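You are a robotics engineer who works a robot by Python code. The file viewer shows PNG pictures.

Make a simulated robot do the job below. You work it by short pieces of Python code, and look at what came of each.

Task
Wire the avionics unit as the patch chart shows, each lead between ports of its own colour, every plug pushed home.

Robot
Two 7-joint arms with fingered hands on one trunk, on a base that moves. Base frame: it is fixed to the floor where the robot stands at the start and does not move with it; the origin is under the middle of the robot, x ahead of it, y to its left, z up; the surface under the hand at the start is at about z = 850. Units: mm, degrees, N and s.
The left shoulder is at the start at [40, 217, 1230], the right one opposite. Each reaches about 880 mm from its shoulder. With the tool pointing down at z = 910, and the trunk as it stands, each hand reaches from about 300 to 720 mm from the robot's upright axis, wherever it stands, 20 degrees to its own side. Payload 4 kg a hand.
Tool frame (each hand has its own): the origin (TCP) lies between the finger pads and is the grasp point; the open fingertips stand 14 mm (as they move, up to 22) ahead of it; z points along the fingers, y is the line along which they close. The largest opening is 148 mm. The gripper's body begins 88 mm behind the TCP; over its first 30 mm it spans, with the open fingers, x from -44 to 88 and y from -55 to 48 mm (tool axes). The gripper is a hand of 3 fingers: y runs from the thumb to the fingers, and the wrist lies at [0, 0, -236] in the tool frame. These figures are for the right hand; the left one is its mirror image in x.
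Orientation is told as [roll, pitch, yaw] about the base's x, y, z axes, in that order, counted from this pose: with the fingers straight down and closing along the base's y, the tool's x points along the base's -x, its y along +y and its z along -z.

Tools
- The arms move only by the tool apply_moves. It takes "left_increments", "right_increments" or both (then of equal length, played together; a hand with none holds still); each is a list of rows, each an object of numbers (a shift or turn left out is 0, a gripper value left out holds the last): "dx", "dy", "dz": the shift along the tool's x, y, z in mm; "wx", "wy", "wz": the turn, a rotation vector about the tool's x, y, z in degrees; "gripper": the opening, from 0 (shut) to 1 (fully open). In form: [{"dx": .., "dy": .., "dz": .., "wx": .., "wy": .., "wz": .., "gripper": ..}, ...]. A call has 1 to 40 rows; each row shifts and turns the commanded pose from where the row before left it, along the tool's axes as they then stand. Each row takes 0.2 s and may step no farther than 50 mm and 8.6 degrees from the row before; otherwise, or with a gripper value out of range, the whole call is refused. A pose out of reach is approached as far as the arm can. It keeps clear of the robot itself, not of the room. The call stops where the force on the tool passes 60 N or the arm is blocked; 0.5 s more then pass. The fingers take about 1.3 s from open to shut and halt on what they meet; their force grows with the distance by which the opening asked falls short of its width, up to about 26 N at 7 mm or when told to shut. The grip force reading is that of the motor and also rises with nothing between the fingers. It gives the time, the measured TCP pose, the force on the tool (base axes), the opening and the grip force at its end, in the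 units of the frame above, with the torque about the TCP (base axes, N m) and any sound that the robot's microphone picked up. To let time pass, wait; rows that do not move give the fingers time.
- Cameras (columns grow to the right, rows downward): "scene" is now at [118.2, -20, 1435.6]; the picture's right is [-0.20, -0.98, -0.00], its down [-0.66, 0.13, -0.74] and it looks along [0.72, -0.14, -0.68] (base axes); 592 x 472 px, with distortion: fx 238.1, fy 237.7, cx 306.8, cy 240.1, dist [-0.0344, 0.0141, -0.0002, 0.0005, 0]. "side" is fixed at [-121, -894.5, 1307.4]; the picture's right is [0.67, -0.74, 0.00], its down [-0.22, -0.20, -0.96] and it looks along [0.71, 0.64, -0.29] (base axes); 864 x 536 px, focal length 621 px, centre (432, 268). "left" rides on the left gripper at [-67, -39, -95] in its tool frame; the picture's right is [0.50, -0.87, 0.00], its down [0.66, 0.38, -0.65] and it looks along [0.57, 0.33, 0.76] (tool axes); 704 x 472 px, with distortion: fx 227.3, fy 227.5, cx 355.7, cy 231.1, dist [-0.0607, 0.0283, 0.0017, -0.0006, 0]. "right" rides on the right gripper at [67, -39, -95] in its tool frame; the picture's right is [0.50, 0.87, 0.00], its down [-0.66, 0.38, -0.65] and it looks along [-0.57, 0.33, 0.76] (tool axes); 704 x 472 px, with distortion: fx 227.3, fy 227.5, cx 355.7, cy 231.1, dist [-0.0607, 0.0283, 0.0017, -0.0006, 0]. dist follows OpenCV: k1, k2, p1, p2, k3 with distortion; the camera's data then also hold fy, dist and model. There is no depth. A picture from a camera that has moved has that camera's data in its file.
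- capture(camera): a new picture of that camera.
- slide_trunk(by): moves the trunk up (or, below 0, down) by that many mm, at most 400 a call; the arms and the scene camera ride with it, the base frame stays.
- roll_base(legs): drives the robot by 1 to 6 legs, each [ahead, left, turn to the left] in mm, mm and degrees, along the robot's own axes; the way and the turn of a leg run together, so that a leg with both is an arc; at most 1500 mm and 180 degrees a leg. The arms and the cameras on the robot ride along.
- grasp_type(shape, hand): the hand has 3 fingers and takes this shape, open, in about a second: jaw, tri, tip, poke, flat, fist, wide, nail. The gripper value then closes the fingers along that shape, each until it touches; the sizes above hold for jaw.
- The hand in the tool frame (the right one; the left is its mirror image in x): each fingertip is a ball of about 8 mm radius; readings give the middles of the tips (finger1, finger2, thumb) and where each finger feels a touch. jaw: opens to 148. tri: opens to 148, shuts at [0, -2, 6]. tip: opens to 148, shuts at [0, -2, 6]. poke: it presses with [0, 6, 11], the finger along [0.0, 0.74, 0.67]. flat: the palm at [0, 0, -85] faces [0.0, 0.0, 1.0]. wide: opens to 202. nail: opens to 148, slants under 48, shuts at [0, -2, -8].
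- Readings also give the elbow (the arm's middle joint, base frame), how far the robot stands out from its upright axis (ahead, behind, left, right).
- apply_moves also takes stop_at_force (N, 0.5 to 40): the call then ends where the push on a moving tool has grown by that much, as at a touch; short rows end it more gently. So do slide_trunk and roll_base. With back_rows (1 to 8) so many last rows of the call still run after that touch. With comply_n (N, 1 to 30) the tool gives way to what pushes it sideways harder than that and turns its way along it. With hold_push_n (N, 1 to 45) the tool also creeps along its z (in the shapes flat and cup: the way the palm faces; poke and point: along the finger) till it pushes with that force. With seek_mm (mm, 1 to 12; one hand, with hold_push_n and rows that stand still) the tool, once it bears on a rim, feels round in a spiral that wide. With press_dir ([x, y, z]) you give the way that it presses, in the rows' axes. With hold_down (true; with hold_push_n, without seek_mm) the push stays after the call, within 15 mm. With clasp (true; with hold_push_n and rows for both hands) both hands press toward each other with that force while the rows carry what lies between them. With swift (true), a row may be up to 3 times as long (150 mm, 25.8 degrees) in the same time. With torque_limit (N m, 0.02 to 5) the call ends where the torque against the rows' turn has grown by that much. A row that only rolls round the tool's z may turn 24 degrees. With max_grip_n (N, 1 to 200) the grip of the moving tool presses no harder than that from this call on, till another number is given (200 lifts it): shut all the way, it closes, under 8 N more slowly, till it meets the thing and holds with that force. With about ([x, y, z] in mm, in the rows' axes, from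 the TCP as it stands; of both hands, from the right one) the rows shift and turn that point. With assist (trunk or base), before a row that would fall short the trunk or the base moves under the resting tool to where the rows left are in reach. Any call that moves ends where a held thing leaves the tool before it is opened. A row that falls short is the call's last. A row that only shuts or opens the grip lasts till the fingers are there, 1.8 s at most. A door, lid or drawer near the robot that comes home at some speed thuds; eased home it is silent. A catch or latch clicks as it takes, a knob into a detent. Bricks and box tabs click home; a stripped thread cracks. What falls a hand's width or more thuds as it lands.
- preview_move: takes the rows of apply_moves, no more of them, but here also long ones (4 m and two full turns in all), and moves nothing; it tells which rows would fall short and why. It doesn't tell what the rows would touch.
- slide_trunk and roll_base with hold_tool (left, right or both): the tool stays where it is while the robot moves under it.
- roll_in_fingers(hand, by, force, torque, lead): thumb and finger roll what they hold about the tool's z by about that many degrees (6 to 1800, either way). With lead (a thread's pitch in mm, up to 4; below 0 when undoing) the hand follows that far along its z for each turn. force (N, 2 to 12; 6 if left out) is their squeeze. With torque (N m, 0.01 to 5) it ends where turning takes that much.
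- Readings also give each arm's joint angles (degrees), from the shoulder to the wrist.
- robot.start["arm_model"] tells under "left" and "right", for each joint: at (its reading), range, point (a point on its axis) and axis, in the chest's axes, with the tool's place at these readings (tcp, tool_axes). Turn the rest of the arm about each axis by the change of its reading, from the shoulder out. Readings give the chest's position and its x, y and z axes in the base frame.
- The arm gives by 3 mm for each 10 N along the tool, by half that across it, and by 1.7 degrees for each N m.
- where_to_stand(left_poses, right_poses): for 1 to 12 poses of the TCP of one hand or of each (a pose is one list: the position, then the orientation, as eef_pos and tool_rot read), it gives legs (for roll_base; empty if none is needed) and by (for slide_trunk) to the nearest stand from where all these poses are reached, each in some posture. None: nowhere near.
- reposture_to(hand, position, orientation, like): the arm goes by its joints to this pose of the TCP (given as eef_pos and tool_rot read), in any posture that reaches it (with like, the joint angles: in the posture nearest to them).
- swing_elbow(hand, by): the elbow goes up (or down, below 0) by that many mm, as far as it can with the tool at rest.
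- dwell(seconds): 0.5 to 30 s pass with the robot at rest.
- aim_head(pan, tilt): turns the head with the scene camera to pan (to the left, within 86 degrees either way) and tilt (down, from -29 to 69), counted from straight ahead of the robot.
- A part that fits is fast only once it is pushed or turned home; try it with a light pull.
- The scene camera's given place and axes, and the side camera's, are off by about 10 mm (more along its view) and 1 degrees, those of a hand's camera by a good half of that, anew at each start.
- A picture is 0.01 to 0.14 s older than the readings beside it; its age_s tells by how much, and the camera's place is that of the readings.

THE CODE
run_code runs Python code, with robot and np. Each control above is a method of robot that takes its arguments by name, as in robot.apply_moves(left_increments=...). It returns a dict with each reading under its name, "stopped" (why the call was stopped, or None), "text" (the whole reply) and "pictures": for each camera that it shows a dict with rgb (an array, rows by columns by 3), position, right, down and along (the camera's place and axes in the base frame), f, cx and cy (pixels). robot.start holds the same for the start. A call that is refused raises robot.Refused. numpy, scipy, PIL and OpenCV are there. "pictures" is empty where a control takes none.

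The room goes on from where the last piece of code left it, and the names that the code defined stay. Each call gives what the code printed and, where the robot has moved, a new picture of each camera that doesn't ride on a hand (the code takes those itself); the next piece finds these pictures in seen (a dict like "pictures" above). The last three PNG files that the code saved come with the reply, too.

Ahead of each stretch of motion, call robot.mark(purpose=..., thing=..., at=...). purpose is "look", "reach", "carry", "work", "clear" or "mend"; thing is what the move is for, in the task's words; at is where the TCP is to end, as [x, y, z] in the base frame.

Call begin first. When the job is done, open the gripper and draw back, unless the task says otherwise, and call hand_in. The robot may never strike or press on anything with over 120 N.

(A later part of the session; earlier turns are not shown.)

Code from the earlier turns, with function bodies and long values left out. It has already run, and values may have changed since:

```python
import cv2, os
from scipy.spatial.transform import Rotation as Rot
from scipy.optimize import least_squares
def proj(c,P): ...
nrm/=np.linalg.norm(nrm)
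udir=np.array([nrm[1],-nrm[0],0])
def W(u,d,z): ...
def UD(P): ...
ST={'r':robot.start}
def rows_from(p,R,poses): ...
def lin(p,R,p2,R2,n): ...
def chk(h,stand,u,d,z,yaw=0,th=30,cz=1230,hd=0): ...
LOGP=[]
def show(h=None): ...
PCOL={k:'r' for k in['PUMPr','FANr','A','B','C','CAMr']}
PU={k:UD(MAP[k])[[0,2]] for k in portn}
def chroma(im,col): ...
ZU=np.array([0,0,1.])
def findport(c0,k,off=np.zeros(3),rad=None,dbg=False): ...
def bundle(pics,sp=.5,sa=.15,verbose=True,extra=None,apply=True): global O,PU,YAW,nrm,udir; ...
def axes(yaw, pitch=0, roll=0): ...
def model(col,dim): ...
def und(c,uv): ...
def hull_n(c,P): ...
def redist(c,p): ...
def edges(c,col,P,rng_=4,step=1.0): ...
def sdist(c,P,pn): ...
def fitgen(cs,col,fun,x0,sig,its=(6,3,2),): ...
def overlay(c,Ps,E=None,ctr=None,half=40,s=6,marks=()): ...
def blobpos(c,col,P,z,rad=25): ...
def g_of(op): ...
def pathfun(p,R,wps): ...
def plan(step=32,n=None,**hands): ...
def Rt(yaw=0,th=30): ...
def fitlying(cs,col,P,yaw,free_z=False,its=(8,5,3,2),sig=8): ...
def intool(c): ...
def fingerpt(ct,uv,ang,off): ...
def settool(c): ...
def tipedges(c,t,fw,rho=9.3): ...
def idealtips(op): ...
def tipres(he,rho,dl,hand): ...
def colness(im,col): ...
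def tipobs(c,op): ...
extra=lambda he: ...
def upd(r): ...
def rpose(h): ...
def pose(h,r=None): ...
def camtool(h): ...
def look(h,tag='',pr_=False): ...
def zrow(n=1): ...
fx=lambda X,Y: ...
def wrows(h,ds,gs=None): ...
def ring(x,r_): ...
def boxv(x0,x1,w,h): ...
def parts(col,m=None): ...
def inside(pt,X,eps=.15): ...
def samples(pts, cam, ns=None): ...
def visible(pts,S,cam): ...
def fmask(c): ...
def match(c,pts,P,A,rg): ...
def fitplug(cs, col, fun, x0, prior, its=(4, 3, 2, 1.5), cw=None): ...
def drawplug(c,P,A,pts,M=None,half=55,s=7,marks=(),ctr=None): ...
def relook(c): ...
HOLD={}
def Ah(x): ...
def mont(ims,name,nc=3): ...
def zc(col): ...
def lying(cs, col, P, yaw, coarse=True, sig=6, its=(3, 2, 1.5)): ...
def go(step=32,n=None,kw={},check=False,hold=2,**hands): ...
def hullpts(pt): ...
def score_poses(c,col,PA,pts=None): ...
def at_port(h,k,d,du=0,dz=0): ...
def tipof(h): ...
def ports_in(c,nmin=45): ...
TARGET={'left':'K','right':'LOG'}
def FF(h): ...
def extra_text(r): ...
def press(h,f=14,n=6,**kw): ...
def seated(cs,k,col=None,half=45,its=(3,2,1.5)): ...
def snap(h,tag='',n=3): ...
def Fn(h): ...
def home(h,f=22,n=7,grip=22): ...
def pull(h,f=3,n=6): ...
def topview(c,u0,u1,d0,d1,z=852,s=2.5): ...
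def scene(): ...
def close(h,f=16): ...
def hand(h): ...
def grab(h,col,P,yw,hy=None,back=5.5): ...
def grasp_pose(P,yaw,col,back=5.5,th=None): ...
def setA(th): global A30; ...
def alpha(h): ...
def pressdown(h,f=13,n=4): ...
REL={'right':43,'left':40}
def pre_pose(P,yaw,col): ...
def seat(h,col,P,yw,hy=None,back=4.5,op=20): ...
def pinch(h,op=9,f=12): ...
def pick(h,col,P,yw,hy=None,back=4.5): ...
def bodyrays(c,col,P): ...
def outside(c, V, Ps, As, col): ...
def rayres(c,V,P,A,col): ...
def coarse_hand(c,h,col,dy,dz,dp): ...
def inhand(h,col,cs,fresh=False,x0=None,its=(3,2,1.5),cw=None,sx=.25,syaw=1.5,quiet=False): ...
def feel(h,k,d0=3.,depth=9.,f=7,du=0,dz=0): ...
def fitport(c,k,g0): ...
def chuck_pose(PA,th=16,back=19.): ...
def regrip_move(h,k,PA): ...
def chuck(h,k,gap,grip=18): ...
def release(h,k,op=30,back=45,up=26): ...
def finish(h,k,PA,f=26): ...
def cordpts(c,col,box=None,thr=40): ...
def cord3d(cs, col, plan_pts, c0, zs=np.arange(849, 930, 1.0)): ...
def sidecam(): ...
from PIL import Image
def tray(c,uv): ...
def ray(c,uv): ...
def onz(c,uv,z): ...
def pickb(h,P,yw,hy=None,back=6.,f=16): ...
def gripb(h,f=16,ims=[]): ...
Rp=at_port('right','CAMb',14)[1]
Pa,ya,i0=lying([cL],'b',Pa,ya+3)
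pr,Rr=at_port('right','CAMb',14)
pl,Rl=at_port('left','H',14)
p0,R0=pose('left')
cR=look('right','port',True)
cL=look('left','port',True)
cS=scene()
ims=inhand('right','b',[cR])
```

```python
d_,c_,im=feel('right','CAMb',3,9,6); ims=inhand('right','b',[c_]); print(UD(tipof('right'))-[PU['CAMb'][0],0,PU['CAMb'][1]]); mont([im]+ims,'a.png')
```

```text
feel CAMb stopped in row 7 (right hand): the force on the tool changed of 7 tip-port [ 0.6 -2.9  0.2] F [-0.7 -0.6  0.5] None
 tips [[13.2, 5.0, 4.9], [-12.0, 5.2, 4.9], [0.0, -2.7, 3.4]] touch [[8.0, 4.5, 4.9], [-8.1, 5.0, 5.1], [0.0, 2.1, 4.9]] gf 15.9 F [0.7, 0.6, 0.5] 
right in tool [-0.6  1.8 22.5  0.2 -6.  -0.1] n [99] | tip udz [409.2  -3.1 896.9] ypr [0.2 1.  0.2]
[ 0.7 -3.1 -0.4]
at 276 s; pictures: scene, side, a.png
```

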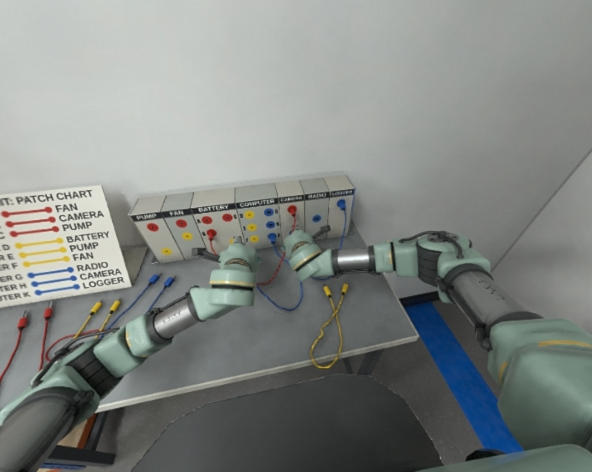

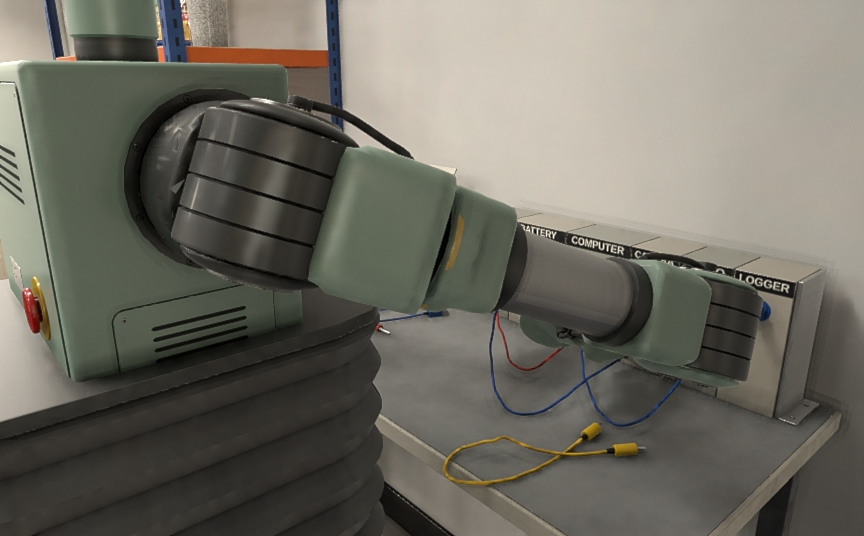

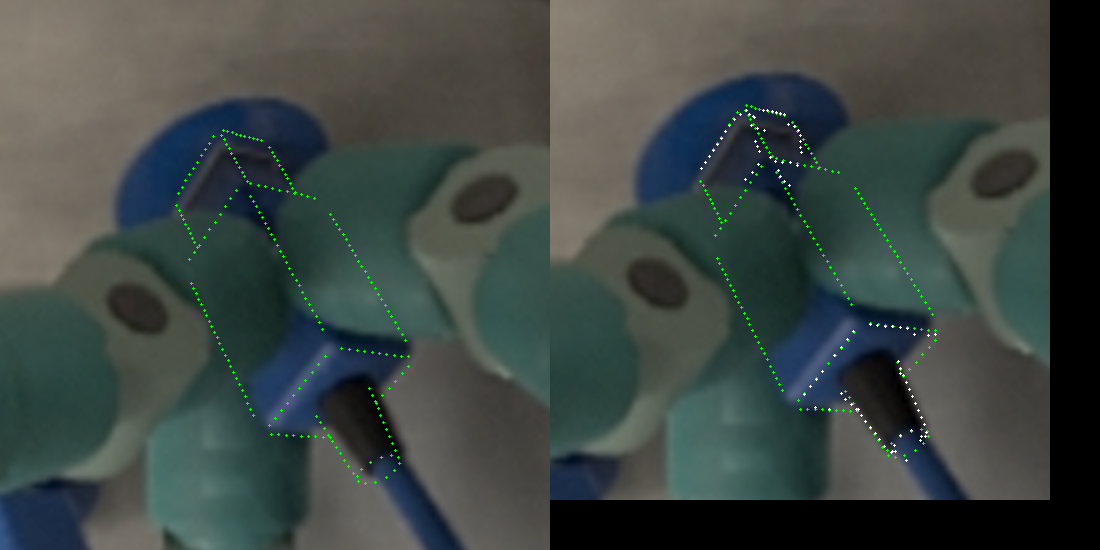

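```python
sn=home('right',22,8,18); hand('right')
if sn:
    okp=pull('right',3,6); hand('right'); print('pull',okp)
c=look('right','home'); x,PA,im=fitport(c,'CAMb',3); mont([im],'a.png')
```

```text
home t 278.0 F [ 0.2  9.4 11. ] tip d -16.9 [] gf 0.0
 tips [[9.6, 0.4, 2.4], [-10.6, -0.1, 3.2], [0.0, 4.3, -2.8]] touch None gf 0.0 F [-9.4, 0.9, 11.0] 
in port CAMb gap,yaw,pitch,du,dz [ 5.9 -3.2  5.8 -0.2  0.2] n 79
at 278 s; pictures: scene, side, a.png
```

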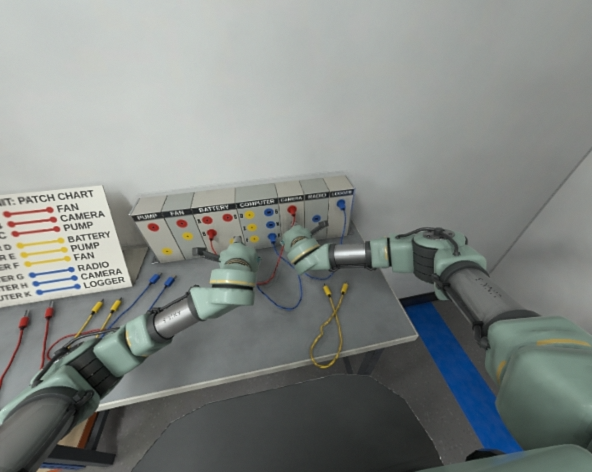

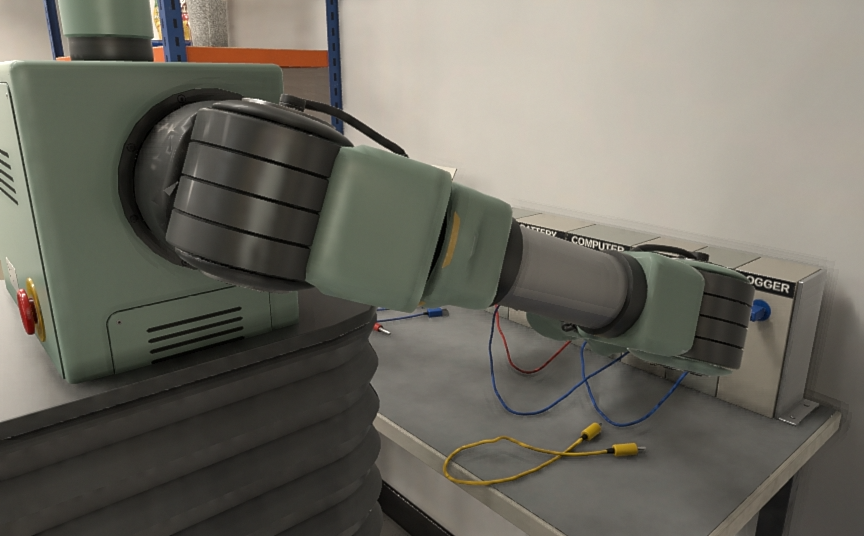

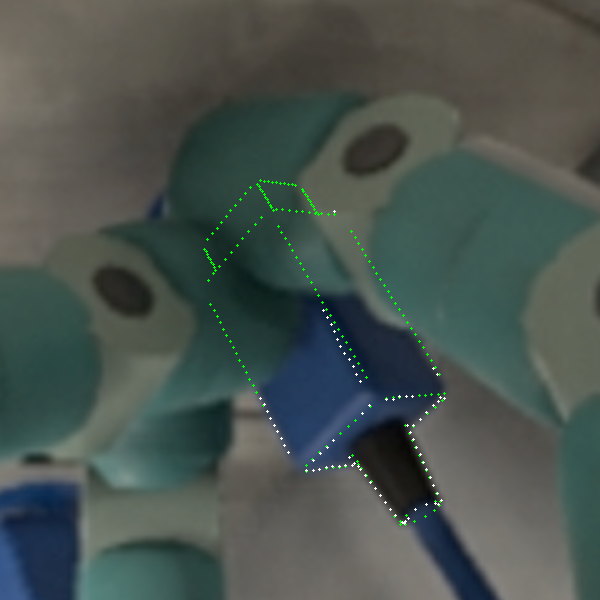

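```python
def behind(h,k,PA,lift=0,back=33.5,th=16):
    robot.mark(purpose='work',thing='plug in port '+k+', gripped behind its body to push it home',at=list(PA[0]-nrm*back))
    p0,R0=pose(h); R=Rt(0,th); p=PA[0]-PA[1][:,0]*back-R@np.array([0,.8,6.])
    ps=[]; p1=p0
    if lift: p1=p0+ZU*lift-nrm*6; ps+=[(p1,R0),(p1,R0,g_of(26)),(p1-nrm*3,R0)]; p1=p1-nrm*3
    else: ps+=[(p0,R0,g_of(26)),(p0,R0)]
    n=max(3,int(np.ceil(np.degrees(Rot.from_matrix(R0.T@R).magnitude())/7.5)))
    ps+=lin(p1,R0,p,R,n)+[(p,R)]*2
    r=upd(robot.apply_moves(**{h+'_increments':rows_from(p0,R0,ps)})); print('behind',extra_text(r),Fn(h),r.get(h+'_touch'))
    HOLD.pop(h,None); c=look(h,'behind'); x,PA,im=fitport(c,k,UD(PA[0])[1]); p,R=pose(h)
    print(' chuck centre from plug front',PA[1].T@(p+R@[0,.8,6]-PA[0])); return x,PA,im
x,PA,im=behind('right','CAMb',PA,lift=9); mont([im],'a.png'); show('right')
```

```text
behind [] [0.9 0.2 1.5] [None, None, [-0.1, -15.3, 8.8]]
in port CAMb gap,yaw,pitch,du,dz [ 7.1 -0.3  1.   0.2  0.4] n 147
 chuck centre from plug front [-26.9   0.6  -8.2]
right udz [408.   39.5 891.2] rot [-13.8   0.1  -0. ] F [-0.3, -0.9, 1.5] open 26.7 gf 0.1 q [ 61.  23. -97.  88.   6. -80. -54.] elb [ 642.  382. 1060.]
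at 280 s; pictures: scene, side, a.png
```

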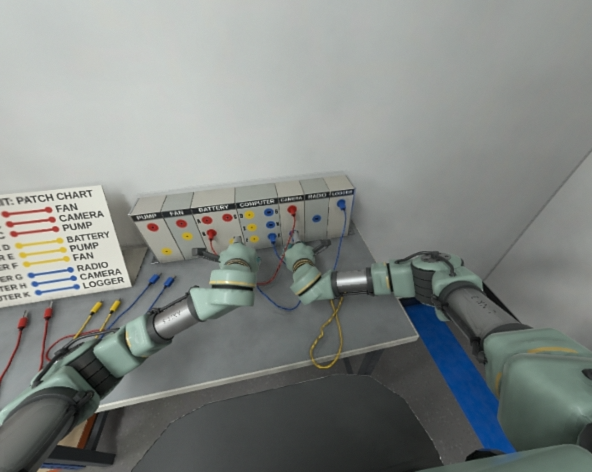

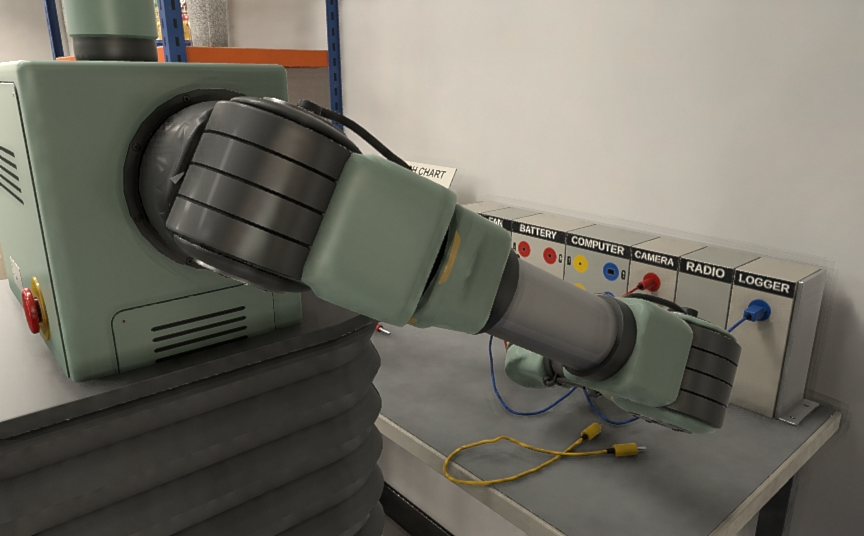

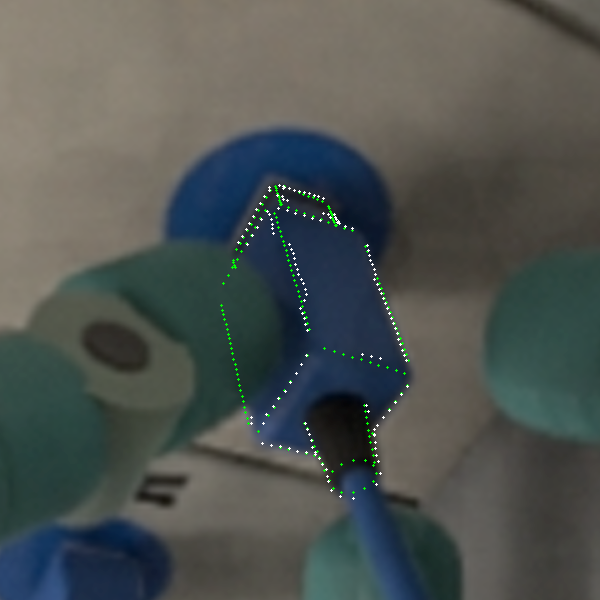

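```python
def pushb(h,k,PA,back=33.5,f=24,grip=12):
    p0,R0=pose(h); R=Rt(0,16); p=PA[0]-PA[1][:,0]*back-R@np.array([0,.8,6.]); pm=(p+p0)/2
    r=upd(robot.apply_moves(**{h+'_increments':rows_from(p0,R0,[(pm,R),(p,R),(p,R,0.),(p,R),(p,R),(p,R)])},max_grip_n=grip)); hand(h)
    HOLD[h]=dict(col=PCOL[k],P=R.T@(PA[0]-p),A=R.T@PA[1])
    sn=home(h,f,8,grip); hand(h); return sn
sn=pushb('right','CAMb',PA)
c=look('right','home'); x,PA,im=fitport(c,'CAMb',3); mont([im],'a.png')
```

```text
tips [[8.2, 4.3, 6.2], [-8.1, 4.1, 5.4], [0.4, -7.9, 5.7]] touch [[5.2, 0.3, 9.8], [-2.0, 2.3, 5.8], [-2.0, -8.4, 14.2]] gf 11.5 F [-2.1, -1.6, 0.5] 
home t 285.0 F [ 4.9 23.6  4.5] tip d -9.4 ['heard: snap'] gf 5.0
 tips [[8.0, 5.0, 6.5], [-8.1, 4.1, 5.4], [0.4, -7.9, 5.7]] touch [[7.4, 1.8, 13.0], [-1.8, 1.3, 6.8], [-1.5, -8.0, 13.4]] gf 5.0 F [-24.0, -2.0, 4.5] snap
in port CAMb gap,yaw,pitch,du,dz [ 1.5  0.7 -1.6  0.1 -0.1] n 71
at 285 s; pictures: scene, side, a.png
```

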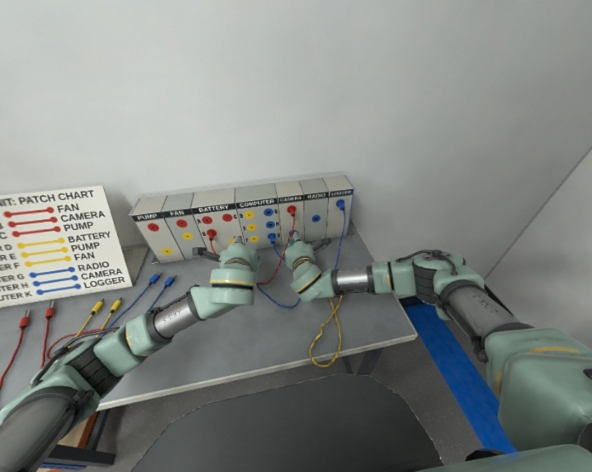

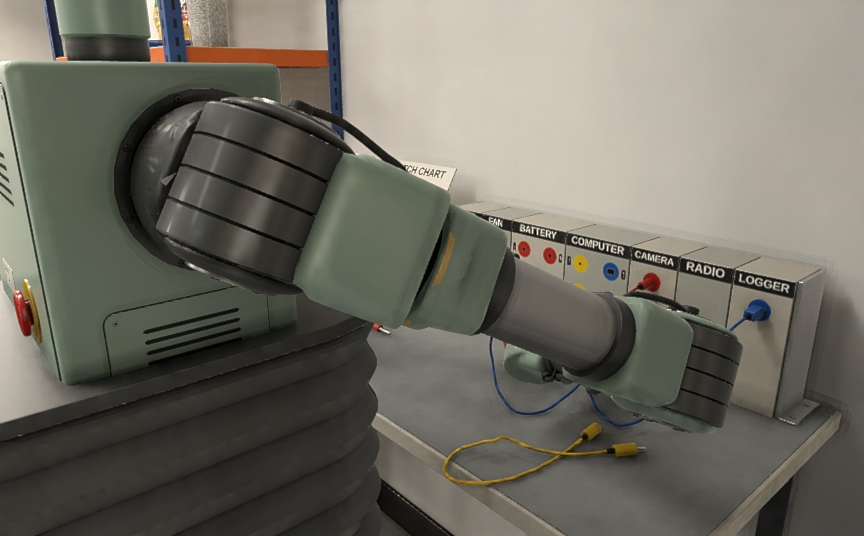

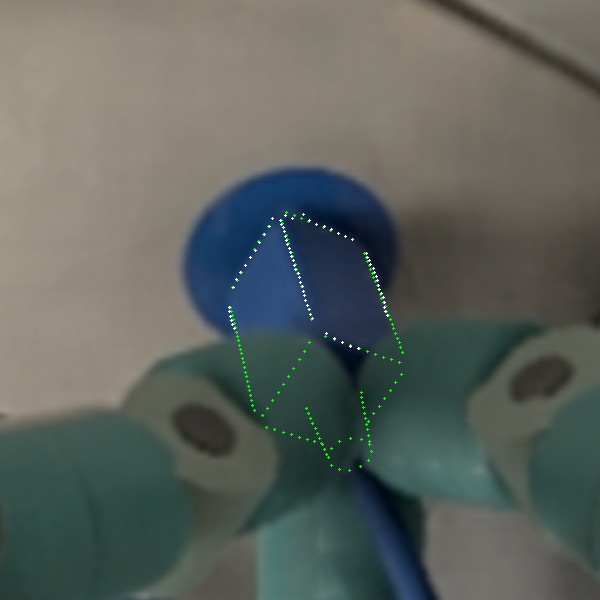

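```python
okp=pull('right',2.5,7); hand('right'); print(okp)
ims=release('right','CAMb',30,40,22); mont(ims,'a.png'); show()
```

```text
pull F [ 0.6 -4.7 -0.2] went back 3.7 []
 tips [[8.7, 3.2, 5.8], [-8.3, 2.6, 4.6], [-0.2, -7.6, 6.0]] touch [[3.5, -0.1, 7.9], [-3.7, -0.2, 8.6], [0.4, -4.9, 7.9]] gf 11.9 F [4.6, -1.2, -0.2] 
True
in port CAMb gap,yaw,pitch,du,dz [ 0.7 -3.   1.6 -0.2  0.2] n 149
left udz [248.2 126.1 974.1] rot [-2.  -0.4  0.5] F [0.2, 0.6, -0.2] open 9.8 gf 16.2 q [  49.   20.  -67.  115.   32. -112.  -75.] elb [  -9.  403. 1010.]
right udz [408.8  85.6 921.7] rot [-13.9  -0.1   0.2] F [-0.4, -0.4, -0.8] open 29.3 gf 0.1 q [ 59.  28. -93. 103.  10. -91. -56.] elb [ 668.  396. 1056.]
at 289 s; pictures: scene, side, a.png
```

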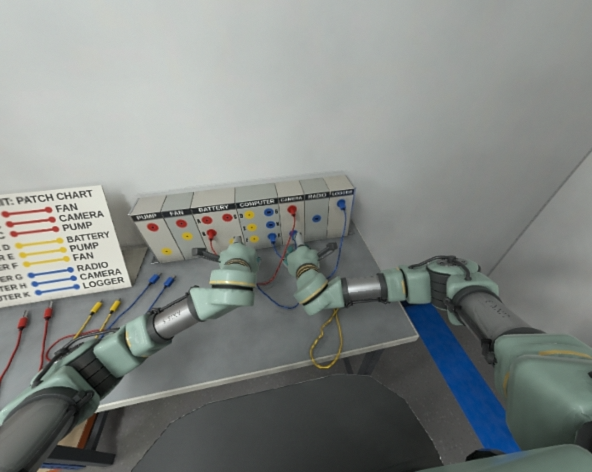

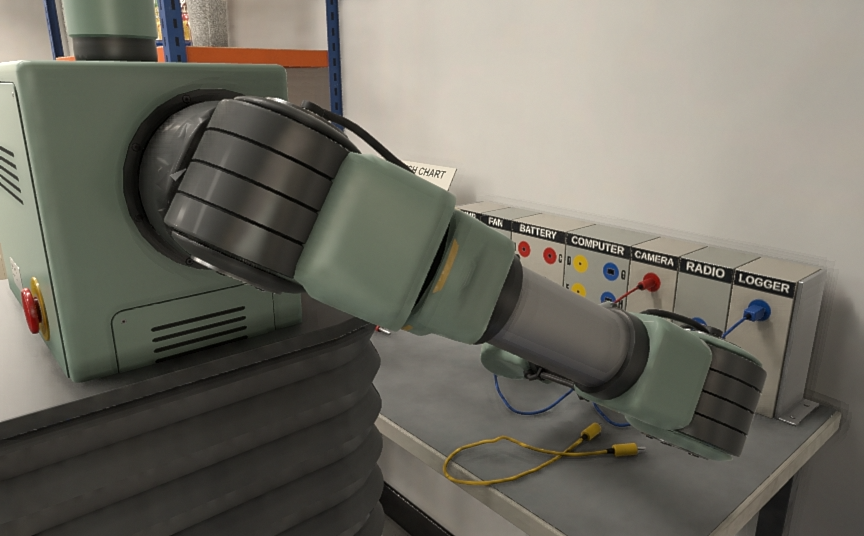

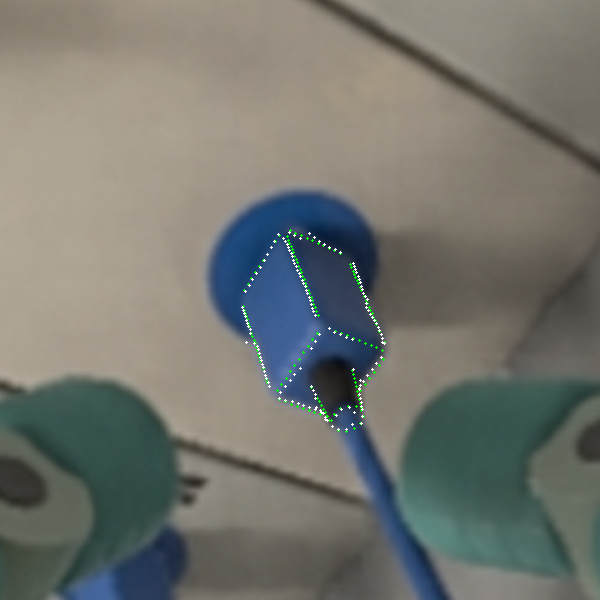

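```python
cL=look('left','wait'); ims=inhand('left','b',[cL])
pl,Rl=at_port('left','H',14)
robot.mark(purpose='carry',thing='blue plug to COMPUTER H',at=list(pl))
r=go(step=26,check=True,right=dict(wp=[(W(425,135,950),Rt(0,22)),(W(505,235,945),Rt(-15,38))],op=20),
     left=dict(wp=[(W(270,115,972),Rl),(pl-udir*18-nrm*32+ZU*4,Rl),(pl,Rl)])); show(); hand('left')
cR=look('right','port',True); cL=look('left','port',True)
ims+=inhand('left','b',[cL]); print(UD(tipof('left'))-[PU['H'][0],0,PU['H'][1]])
Image.fromarray(np.hstack([cL['rgb'],cR['rgb']])).save('c.png'); mont(ims,'a.png')
```

```text
left in tool [ 0.4  0.8 22.4 -1.  -7.3 -0.3] n [83] | tip udz [246.6  95.2 963.4] ypr [-0.4 -2.2  0.3]
left udz [339.4  46.8 956.9] rot [-4.2 -0.1  1. ] F [-0.3, 0.1, -0.3] open 9.6 gf 16.2 q [ 57.   6. -74.  86.  22. -95. -76.] elb [  83.  368. 1037.]
right udz [504.6 235.  947.4] rot [  8.1  -0.3 -14.6] F [0.0, -0.6, 0.0] open 19.3 gf 0.0 q [  47.   38.  -71.  137.   60. -142.  -40.] elb [ 730.  454. 1032.]
 tips [[-13.2, 5.2, 4.6], [13.2, 5.1, 4.9], [-0.2, -4.3, 2.6]] touch [[-8.1, 5.1, 5.1], [8.4, 4.5, 4.4], [0.6, 0.2, 6.1]] gf 16.2 F [-0.3, 0.1, -0.3] 
right ports ['G', 'RAD'] vis-read [ 0.9 -0.  -1. ] maxres 0.10768864858505367
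left ports ['BATy', 'D', 'E', 'F', 'G', 'H'] vis-read [-2.9  0.  -1. ] maxres 0.2248334707441586
left in tool [ 0.2 -1.1 21.8 -0.6 -3.1  0.2] n [83] | tip udz [336.3  14.5 948.3] ypr [0.5 4.2 0.4]
[ 0.1 14.5  1.2]
at 292 s; pictures: scene, side, c.png, a.png
```

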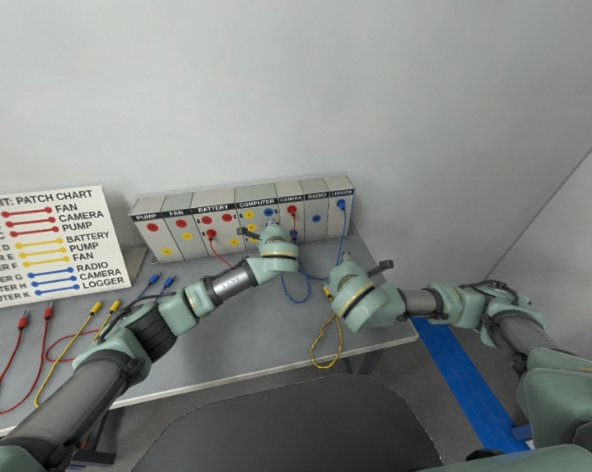

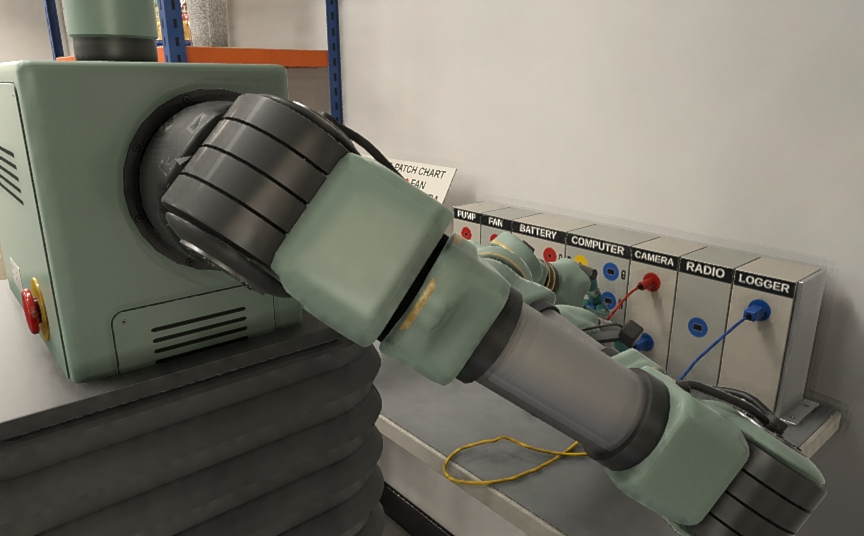

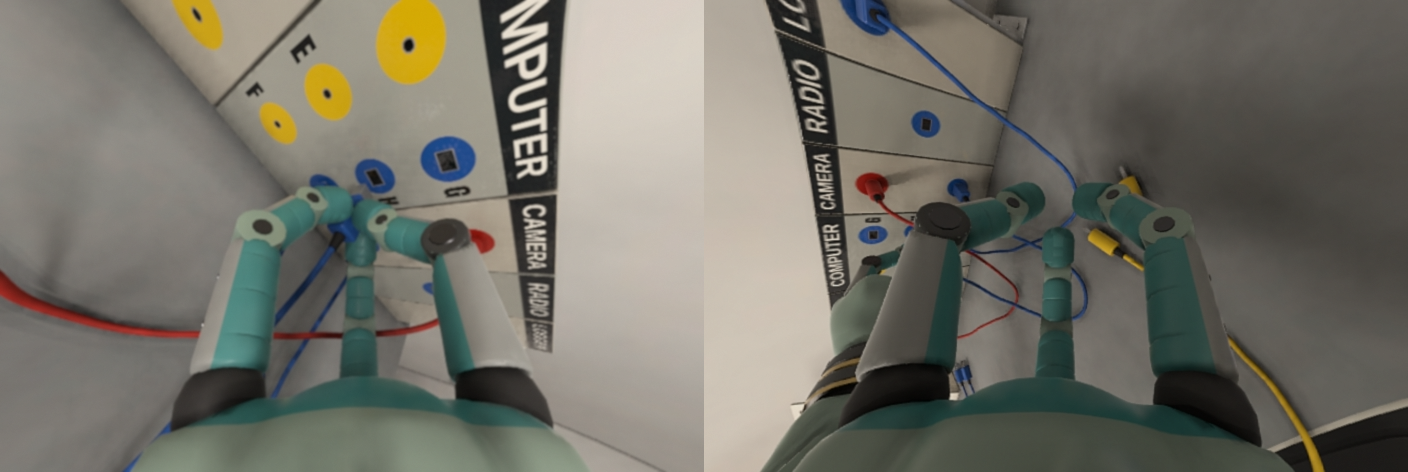

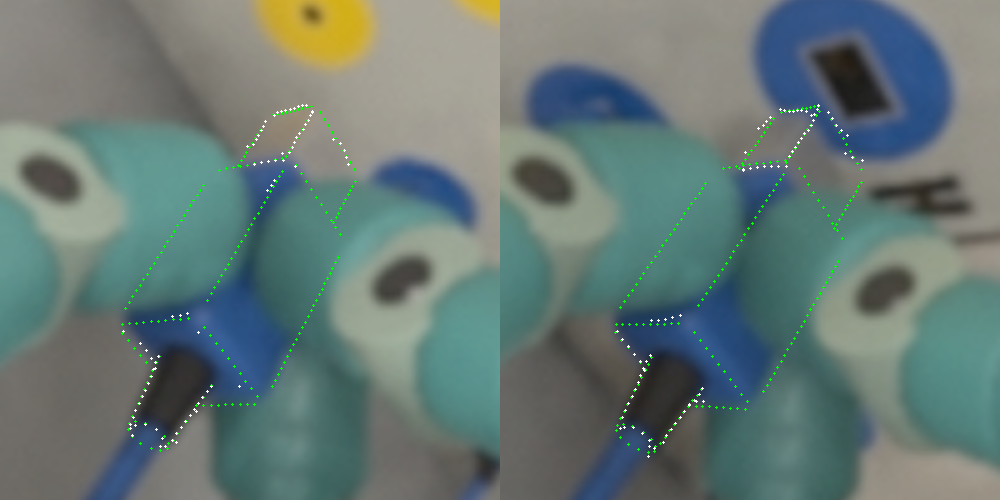

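```python
c1=[c for c in LOGP if c.get('tag')=='wait'][-1]; c2=cL
def crop(c,x0,y0,w=70,s=10):
    im=cv2.resize(c['rgb'][y0:y0+w,x0:x0+w],None,fx=s,fy=s,interpolation=cv2.INTER_CUBIC)
    im=np.clip((im.astype(float)-im.mean())*1.8+125,0,255).astype(np.uint8)
    im[::100]=(255,255,0); im[:,::100]=(255,255,0); return im
mont([crop(c1,315,172,76,9),crop(c2,315,172,76,9)],'a.png')
```

```text
at 292 s; pictures: a.png
```

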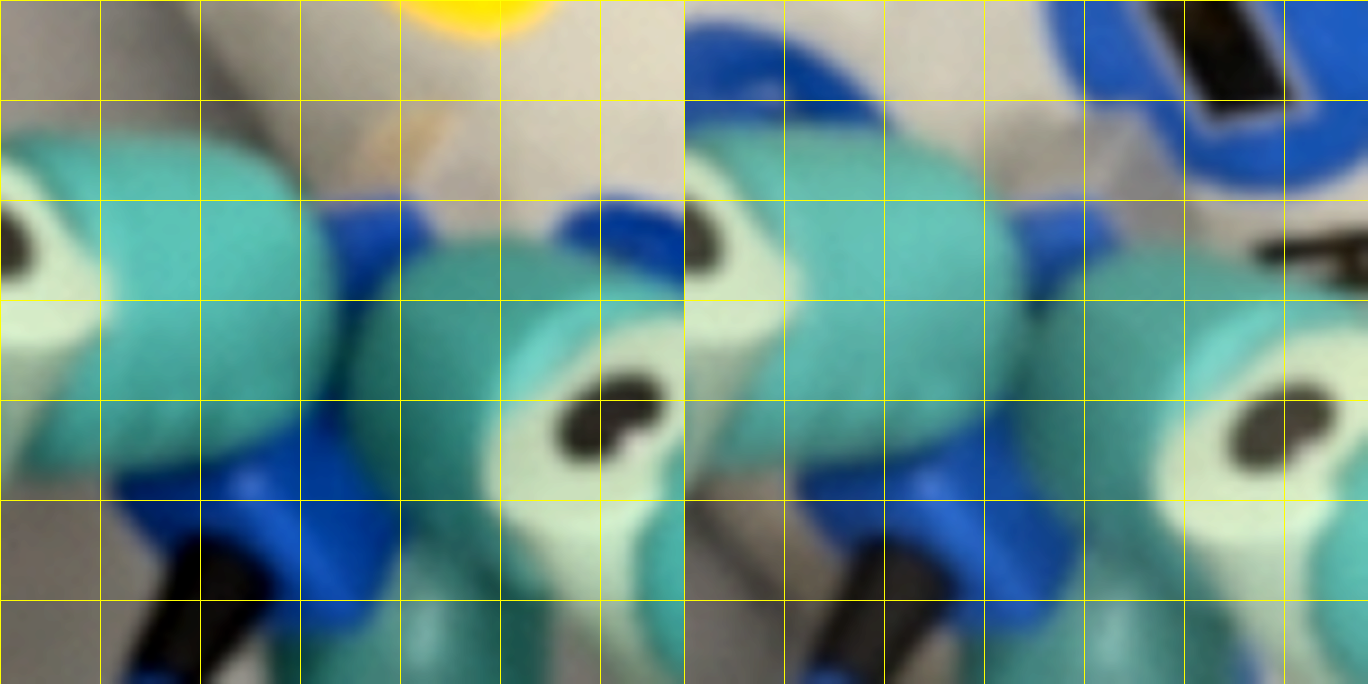

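```python
def sethold(h,x):
    setA(REL[h]); x=np.array(x,float); HOLD[h].update(x=x,P=x[:3],A=Ah(x))
sethold('left',[.35,1.0,22.4,-.8,-6.6,0])
d_,c_,im=feel('left','H',3,9,7); mont([im],'a.png')
```

```text
feel H stopped in row 7 (left hand): the held thing left the tool;  of 7 tip-port [-0.5 -2.   1.3] F [-0.3  1.5  0.6] None
 tips [[-11.7, 1.0, 3.8], [10.9, 2.6, 4.2], [-0.3, 1.5, 0.4]] touch [[-7.4, 2.5, 9.9], [7.2, 3.5, 8.9], None] gf 16.5 F [-1.5, 0.5, 0.6]
at 296 s; pictures: scene, side, a.png
```

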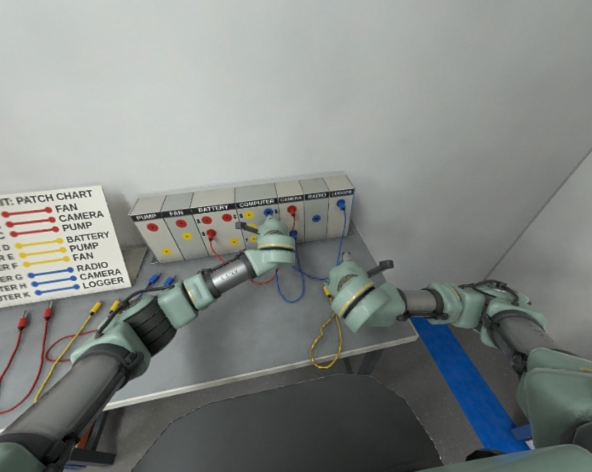

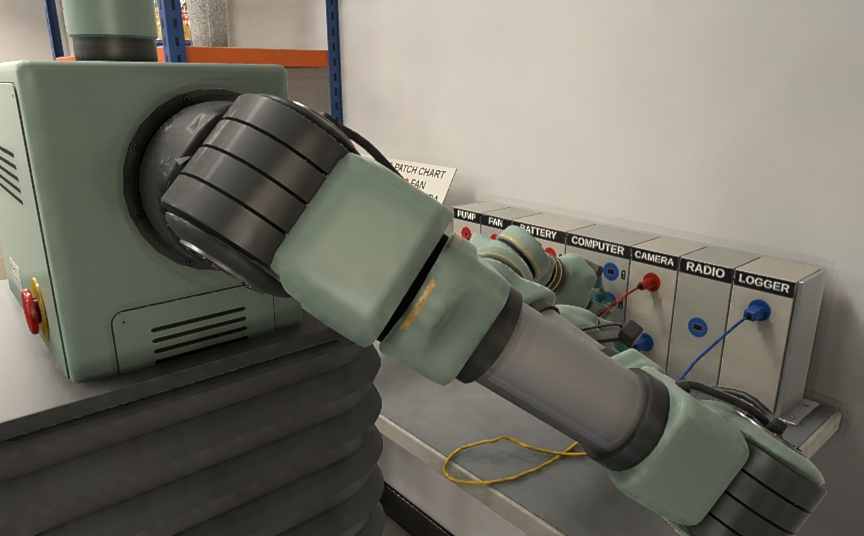

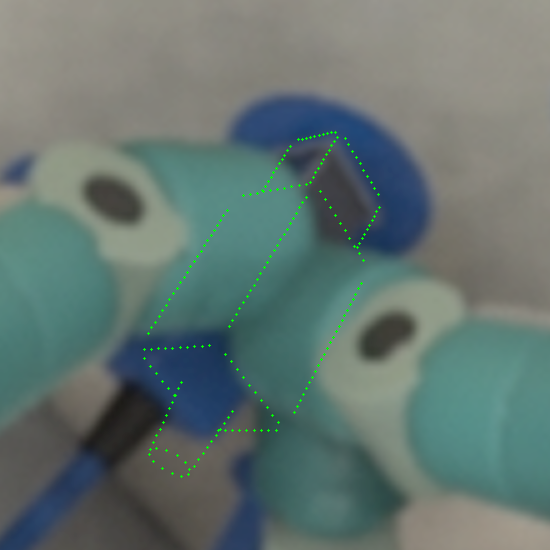

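```python
cL=look('left','piv',True); cR=look('right','piv',True); cD=sidecam()
k='H'; Pk=W(PU[k][0],0,PU[k][1]); pts=parts('b')
def fun(x):
    A=axes(x[1],x[2]); tip=Pk+udir*x[3]+ZU*x[4]-nrm*x[0]; return tip-A[:,0]*12.2,A,pts
G=[np.array([g_,0,pi,0,dz]) for g_ in np.arange(-5,3,.8) for pi in np.arange(0,32,2) for dz in np.arange(-2,4.1,1)]
s_=score_poses(cL,'b',[fun(x)[:2] for x in G],pts); o=np.argsort(-s_)[:5]; print([(G[i],round(s_[i],1)) for i in o])
x0=G[o[0]]; x,M,f=fitplug([cL],'b',fun,x0,lambda x:np.r_[(x[0]-x0[0])/4,x[1]/1.5,(x[2]-x0[2])/8,x[3]/.4,x[4]/2],(3,2,1.5)); print(x)
p,R=pose('left'); t=np.array(ST['r']['left_fingertips']); P_,A_,_=fun(x); print([A_.T@(p+R@q-P_) for q in t])
mont([drawplug(cL,*fun(x),M[0],half=60,s=5),crop(cL,295,150,120,5),drawplug(cR,*fun(x),half=30,s=10),cv2.resize(cD['rgb'][270:340,570:640],None,fx=8,fy=8,interpolation=cv2.INTER_CUBIC)],'a.png',2)
```

```text
left ports ['BATy', 'D', 'E', 'F', 'G'] vis-read [-2.   0.5 -0.5] maxres 0.23037486885846192
right ports ['G', 'RAD'] vis-read [ 0.8  0.5 -0.7] maxres 0.10343689928214417
[(array([-0.2,  0. , 20. ,  0. ,  3. ]), np.float64(65.4)), (array([-0.2,  0. , 18. ,  0. ,  2. ]), np.float64(65.4)), (array([ 0.6,  0. , 20. ,  0. ,  3. ]), np.float64(64.4)), (array([ 0.6,  0. , 22. ,  0. ,  4. ]), np.float64(64.2)), (array([ 0.6,  0. , 18. ,  0. ,  2. ]), np.float64(64.0))]
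[-0.4  2.7 22.7  0.1  3.1]
[array([-10. ,  13.9,  16.3]), array([-11.7,  -8.7,  15.3]), array([-13. ,   2.6,  18.7])]
at 301 s; pictures: a.png
```

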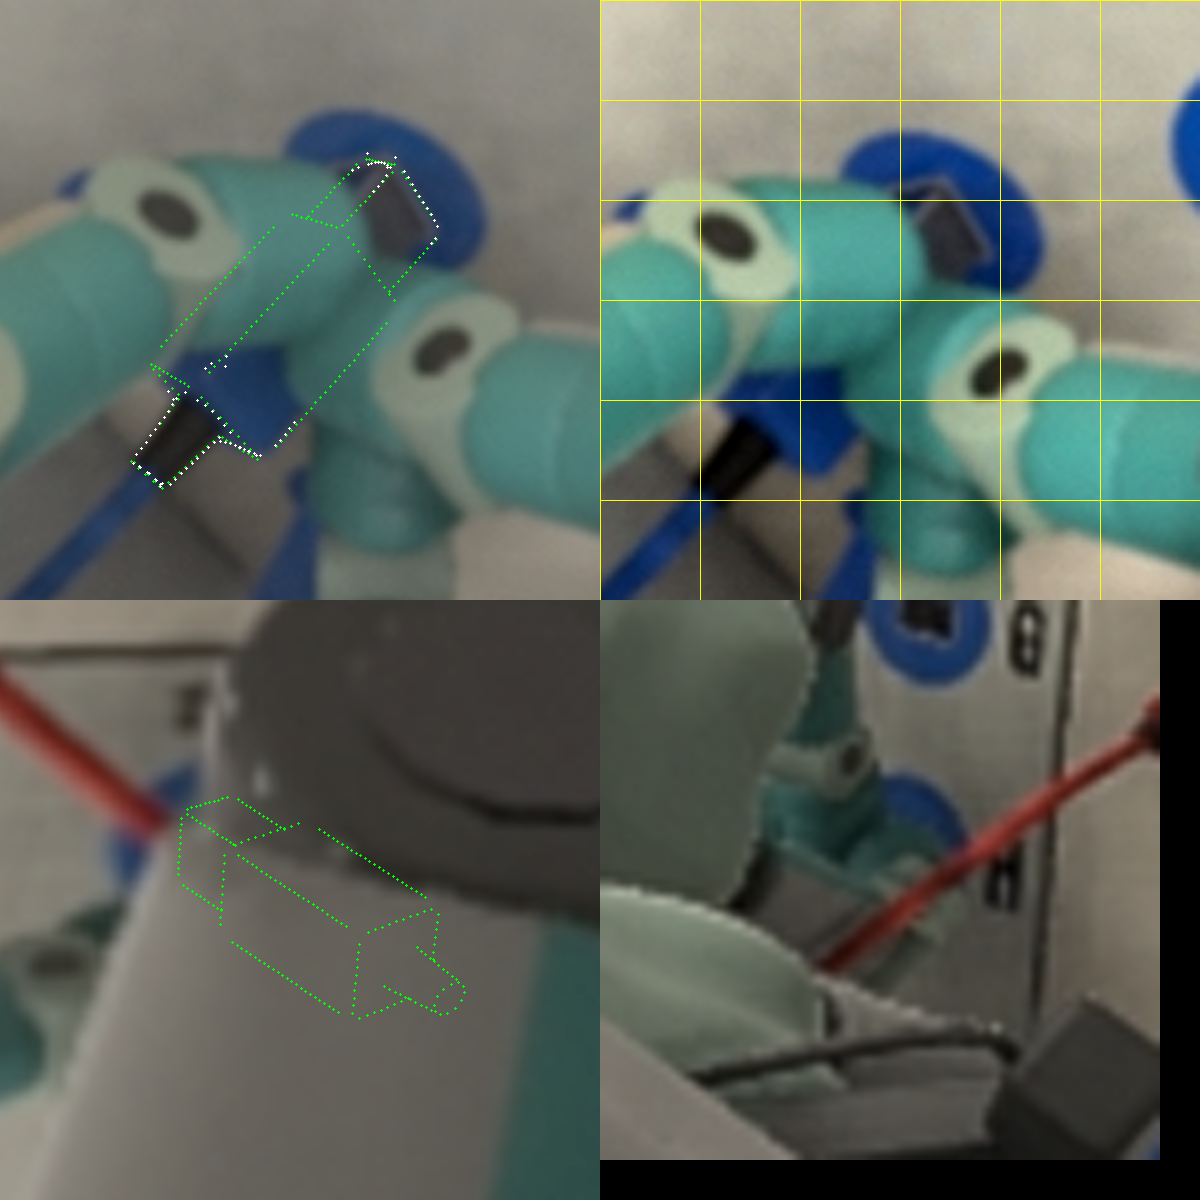

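```python
r=upd(robot.dwell(seconds=.5)); hand('left'); print(Fn('left'))
cL=look('left','piv',True); p,R=pose('left'); tch=ST['r'].get('left_touch')
LM=[((-26.8,-7.3,6.4),(339.4,245)),((-26.8,7.3,-6.4),(318.6,230)),((-26.8,7.3,6.4),(329,231.6)),((-37.3,0,0),(316.2,248))]
def fun2(x):
    A=axes(x[1],x[2],x[5]); tip=Pk+udir*x[3]+ZU*x[4]-nrm*x[0]; return tip-A[:,0]*12.2,A,pts
def res_(x):
    P_,A_,_=fun2(x); e=(proj(cL,[P_+A_@np.array(a) for a,b in LM])-[b for a,b in LM]).ravel()/.7
    cc=[A_.T@(p+R@np.array(q)-P_) for q in (tch or []) if q is not None]
    return np.r_[e,[(abs(q[1])-7.3)/.8 for q in cc],[(q[2]-6.4)/1. for q in cc],x[3]/.4,x[4]/1.,x[1]/3,x[5]/3]
f=least_squares(res_,[-2,0,18,0,0,0]); print(f.x,f.fun); P_,A_,_=fun2(f.x)
print([A_.T@(p+R@q-P_) for q in np.array(ST['r']['left_fingertips'])])
im=drawplug(cL,*fun2(f.x),half=55,s=7)
im2=crop(cL,340,168,50,14)
rim=proj(cL,[Pk+udir*a+ZU*b for a,b in[(-6.3,-4.2),(-6.3,4.2),(6.3,4.2),(6.3,-4.2)]]); cv2.polylines(im2,[np.round((rim-[340,168]+.5)*14).astype(np.int32)],True,(255,0,0),1)
cP=[c for c in LOGP if c.get('tag')=='port' and c['hand']=='left'][-1]
mont([im,im2],'a.png',2)
```

```text
tips [[-11.7, 1.0, 3.8], [11.7, 2.7, 4.1], [-0.3, 1.5, 0.4]] touch [[-8.0, 2.8, 9.8], [7.5, 4.0, 8.6], None] gf 15.9 F [-0.6, 0.6, 0.4] 
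[-0.5  0.7  0.4]
left ports ['BATy', 'D', 'E', 'F', 'G'] vis-read [-1.3  0.4  0.1] maxres 0.21838522792700132
[ 0.4 -0.9 13.7  0.   2.5  0.1] [ 3.   2.5 -3.8 -4.  -1.4 -2.1  1.7  3.1  1.6 -0.4  1.6  1.4  0.1  2.5 -0.3  0. ]
[array([-12.3,  12.2,  13.2]), array([-12.6, -11.2,  11.7]), array([-15. ,   0.7,  15. ])]
at 305 s; pictures: scene, side, a.png
```

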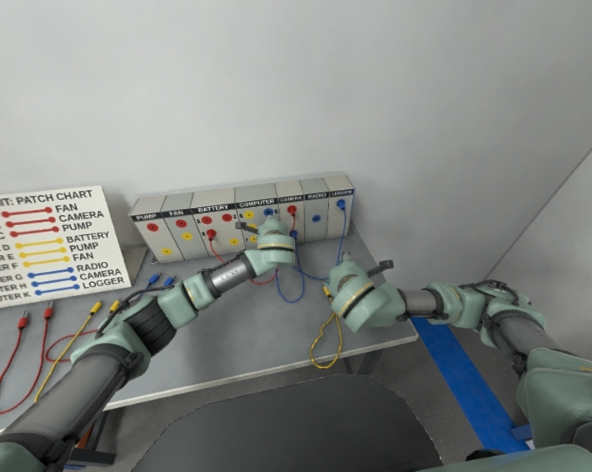

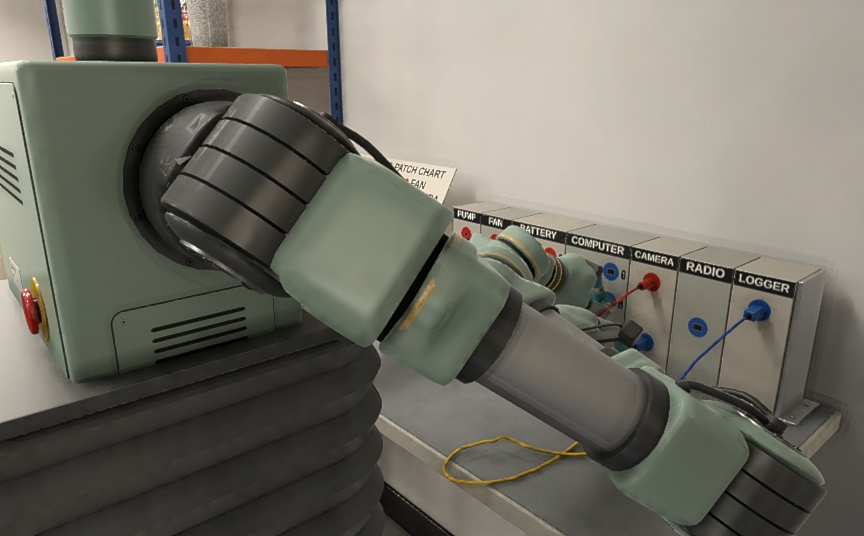

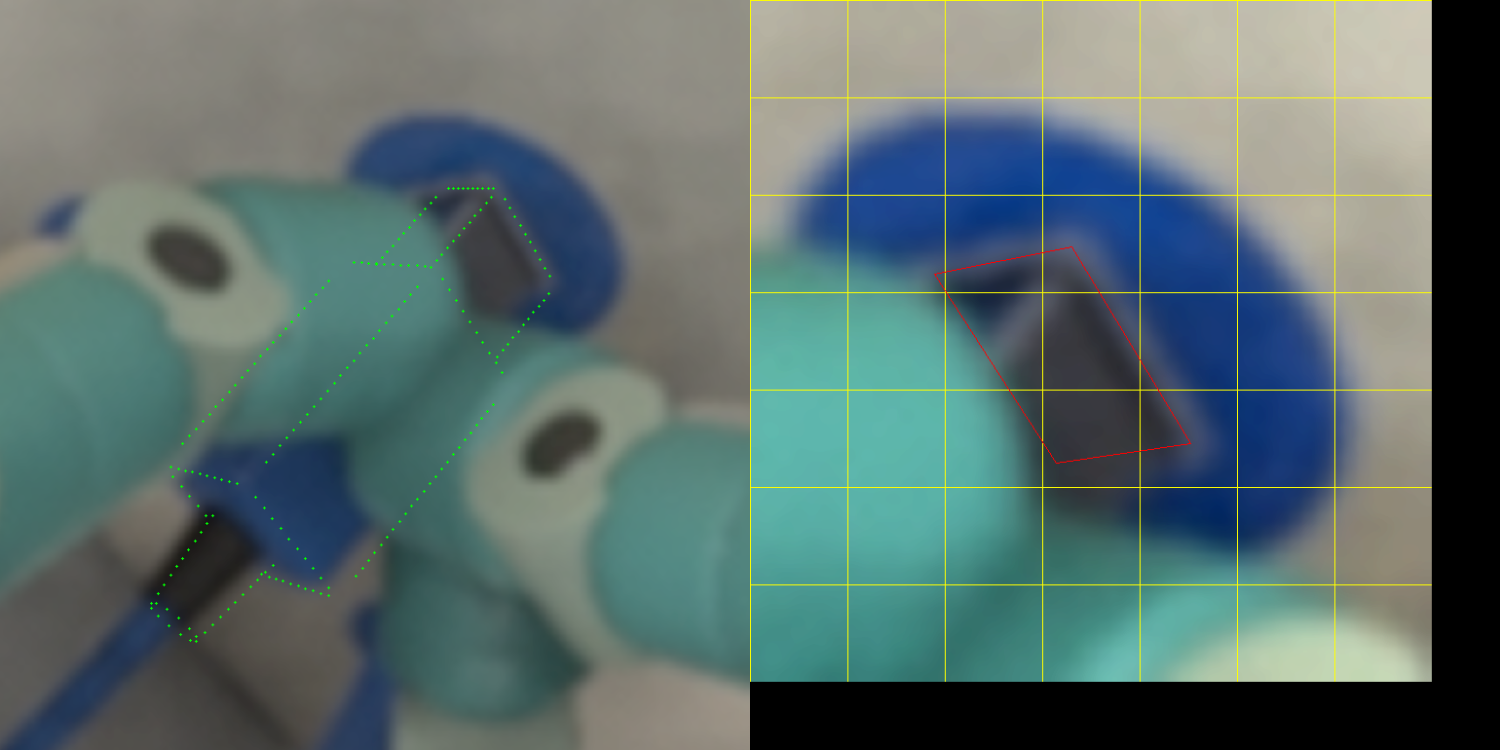

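```python
A_=axes(0,8); PA=(Pk+nrm*2.5-A_[:,0]*12.2,A_)
x,PA,im=behind('left','H',PA,lift=3.5,back=34); mont([im],'a.png'); show('left')
```

```text
behind [] [-0.5  0.8  0.4] None
in port H gap,yaw,pitch,du,dz [2.2 1.6 1.2 0.4 0.4] n 58
 chuck centre from plug front [-41.4   2.4  -6.6]
left udz [335.4  49.1 942.4] rot [-13.7   0.1  -0. ] F [-0.7, 0.6, 0.4] open 25.3 gf 0.1 q [ 54.   7. -79.  84.   7. -89. -70.] elb [  76.  377. 1022.]
at 308 s; pictures: scene, side, a.png
```

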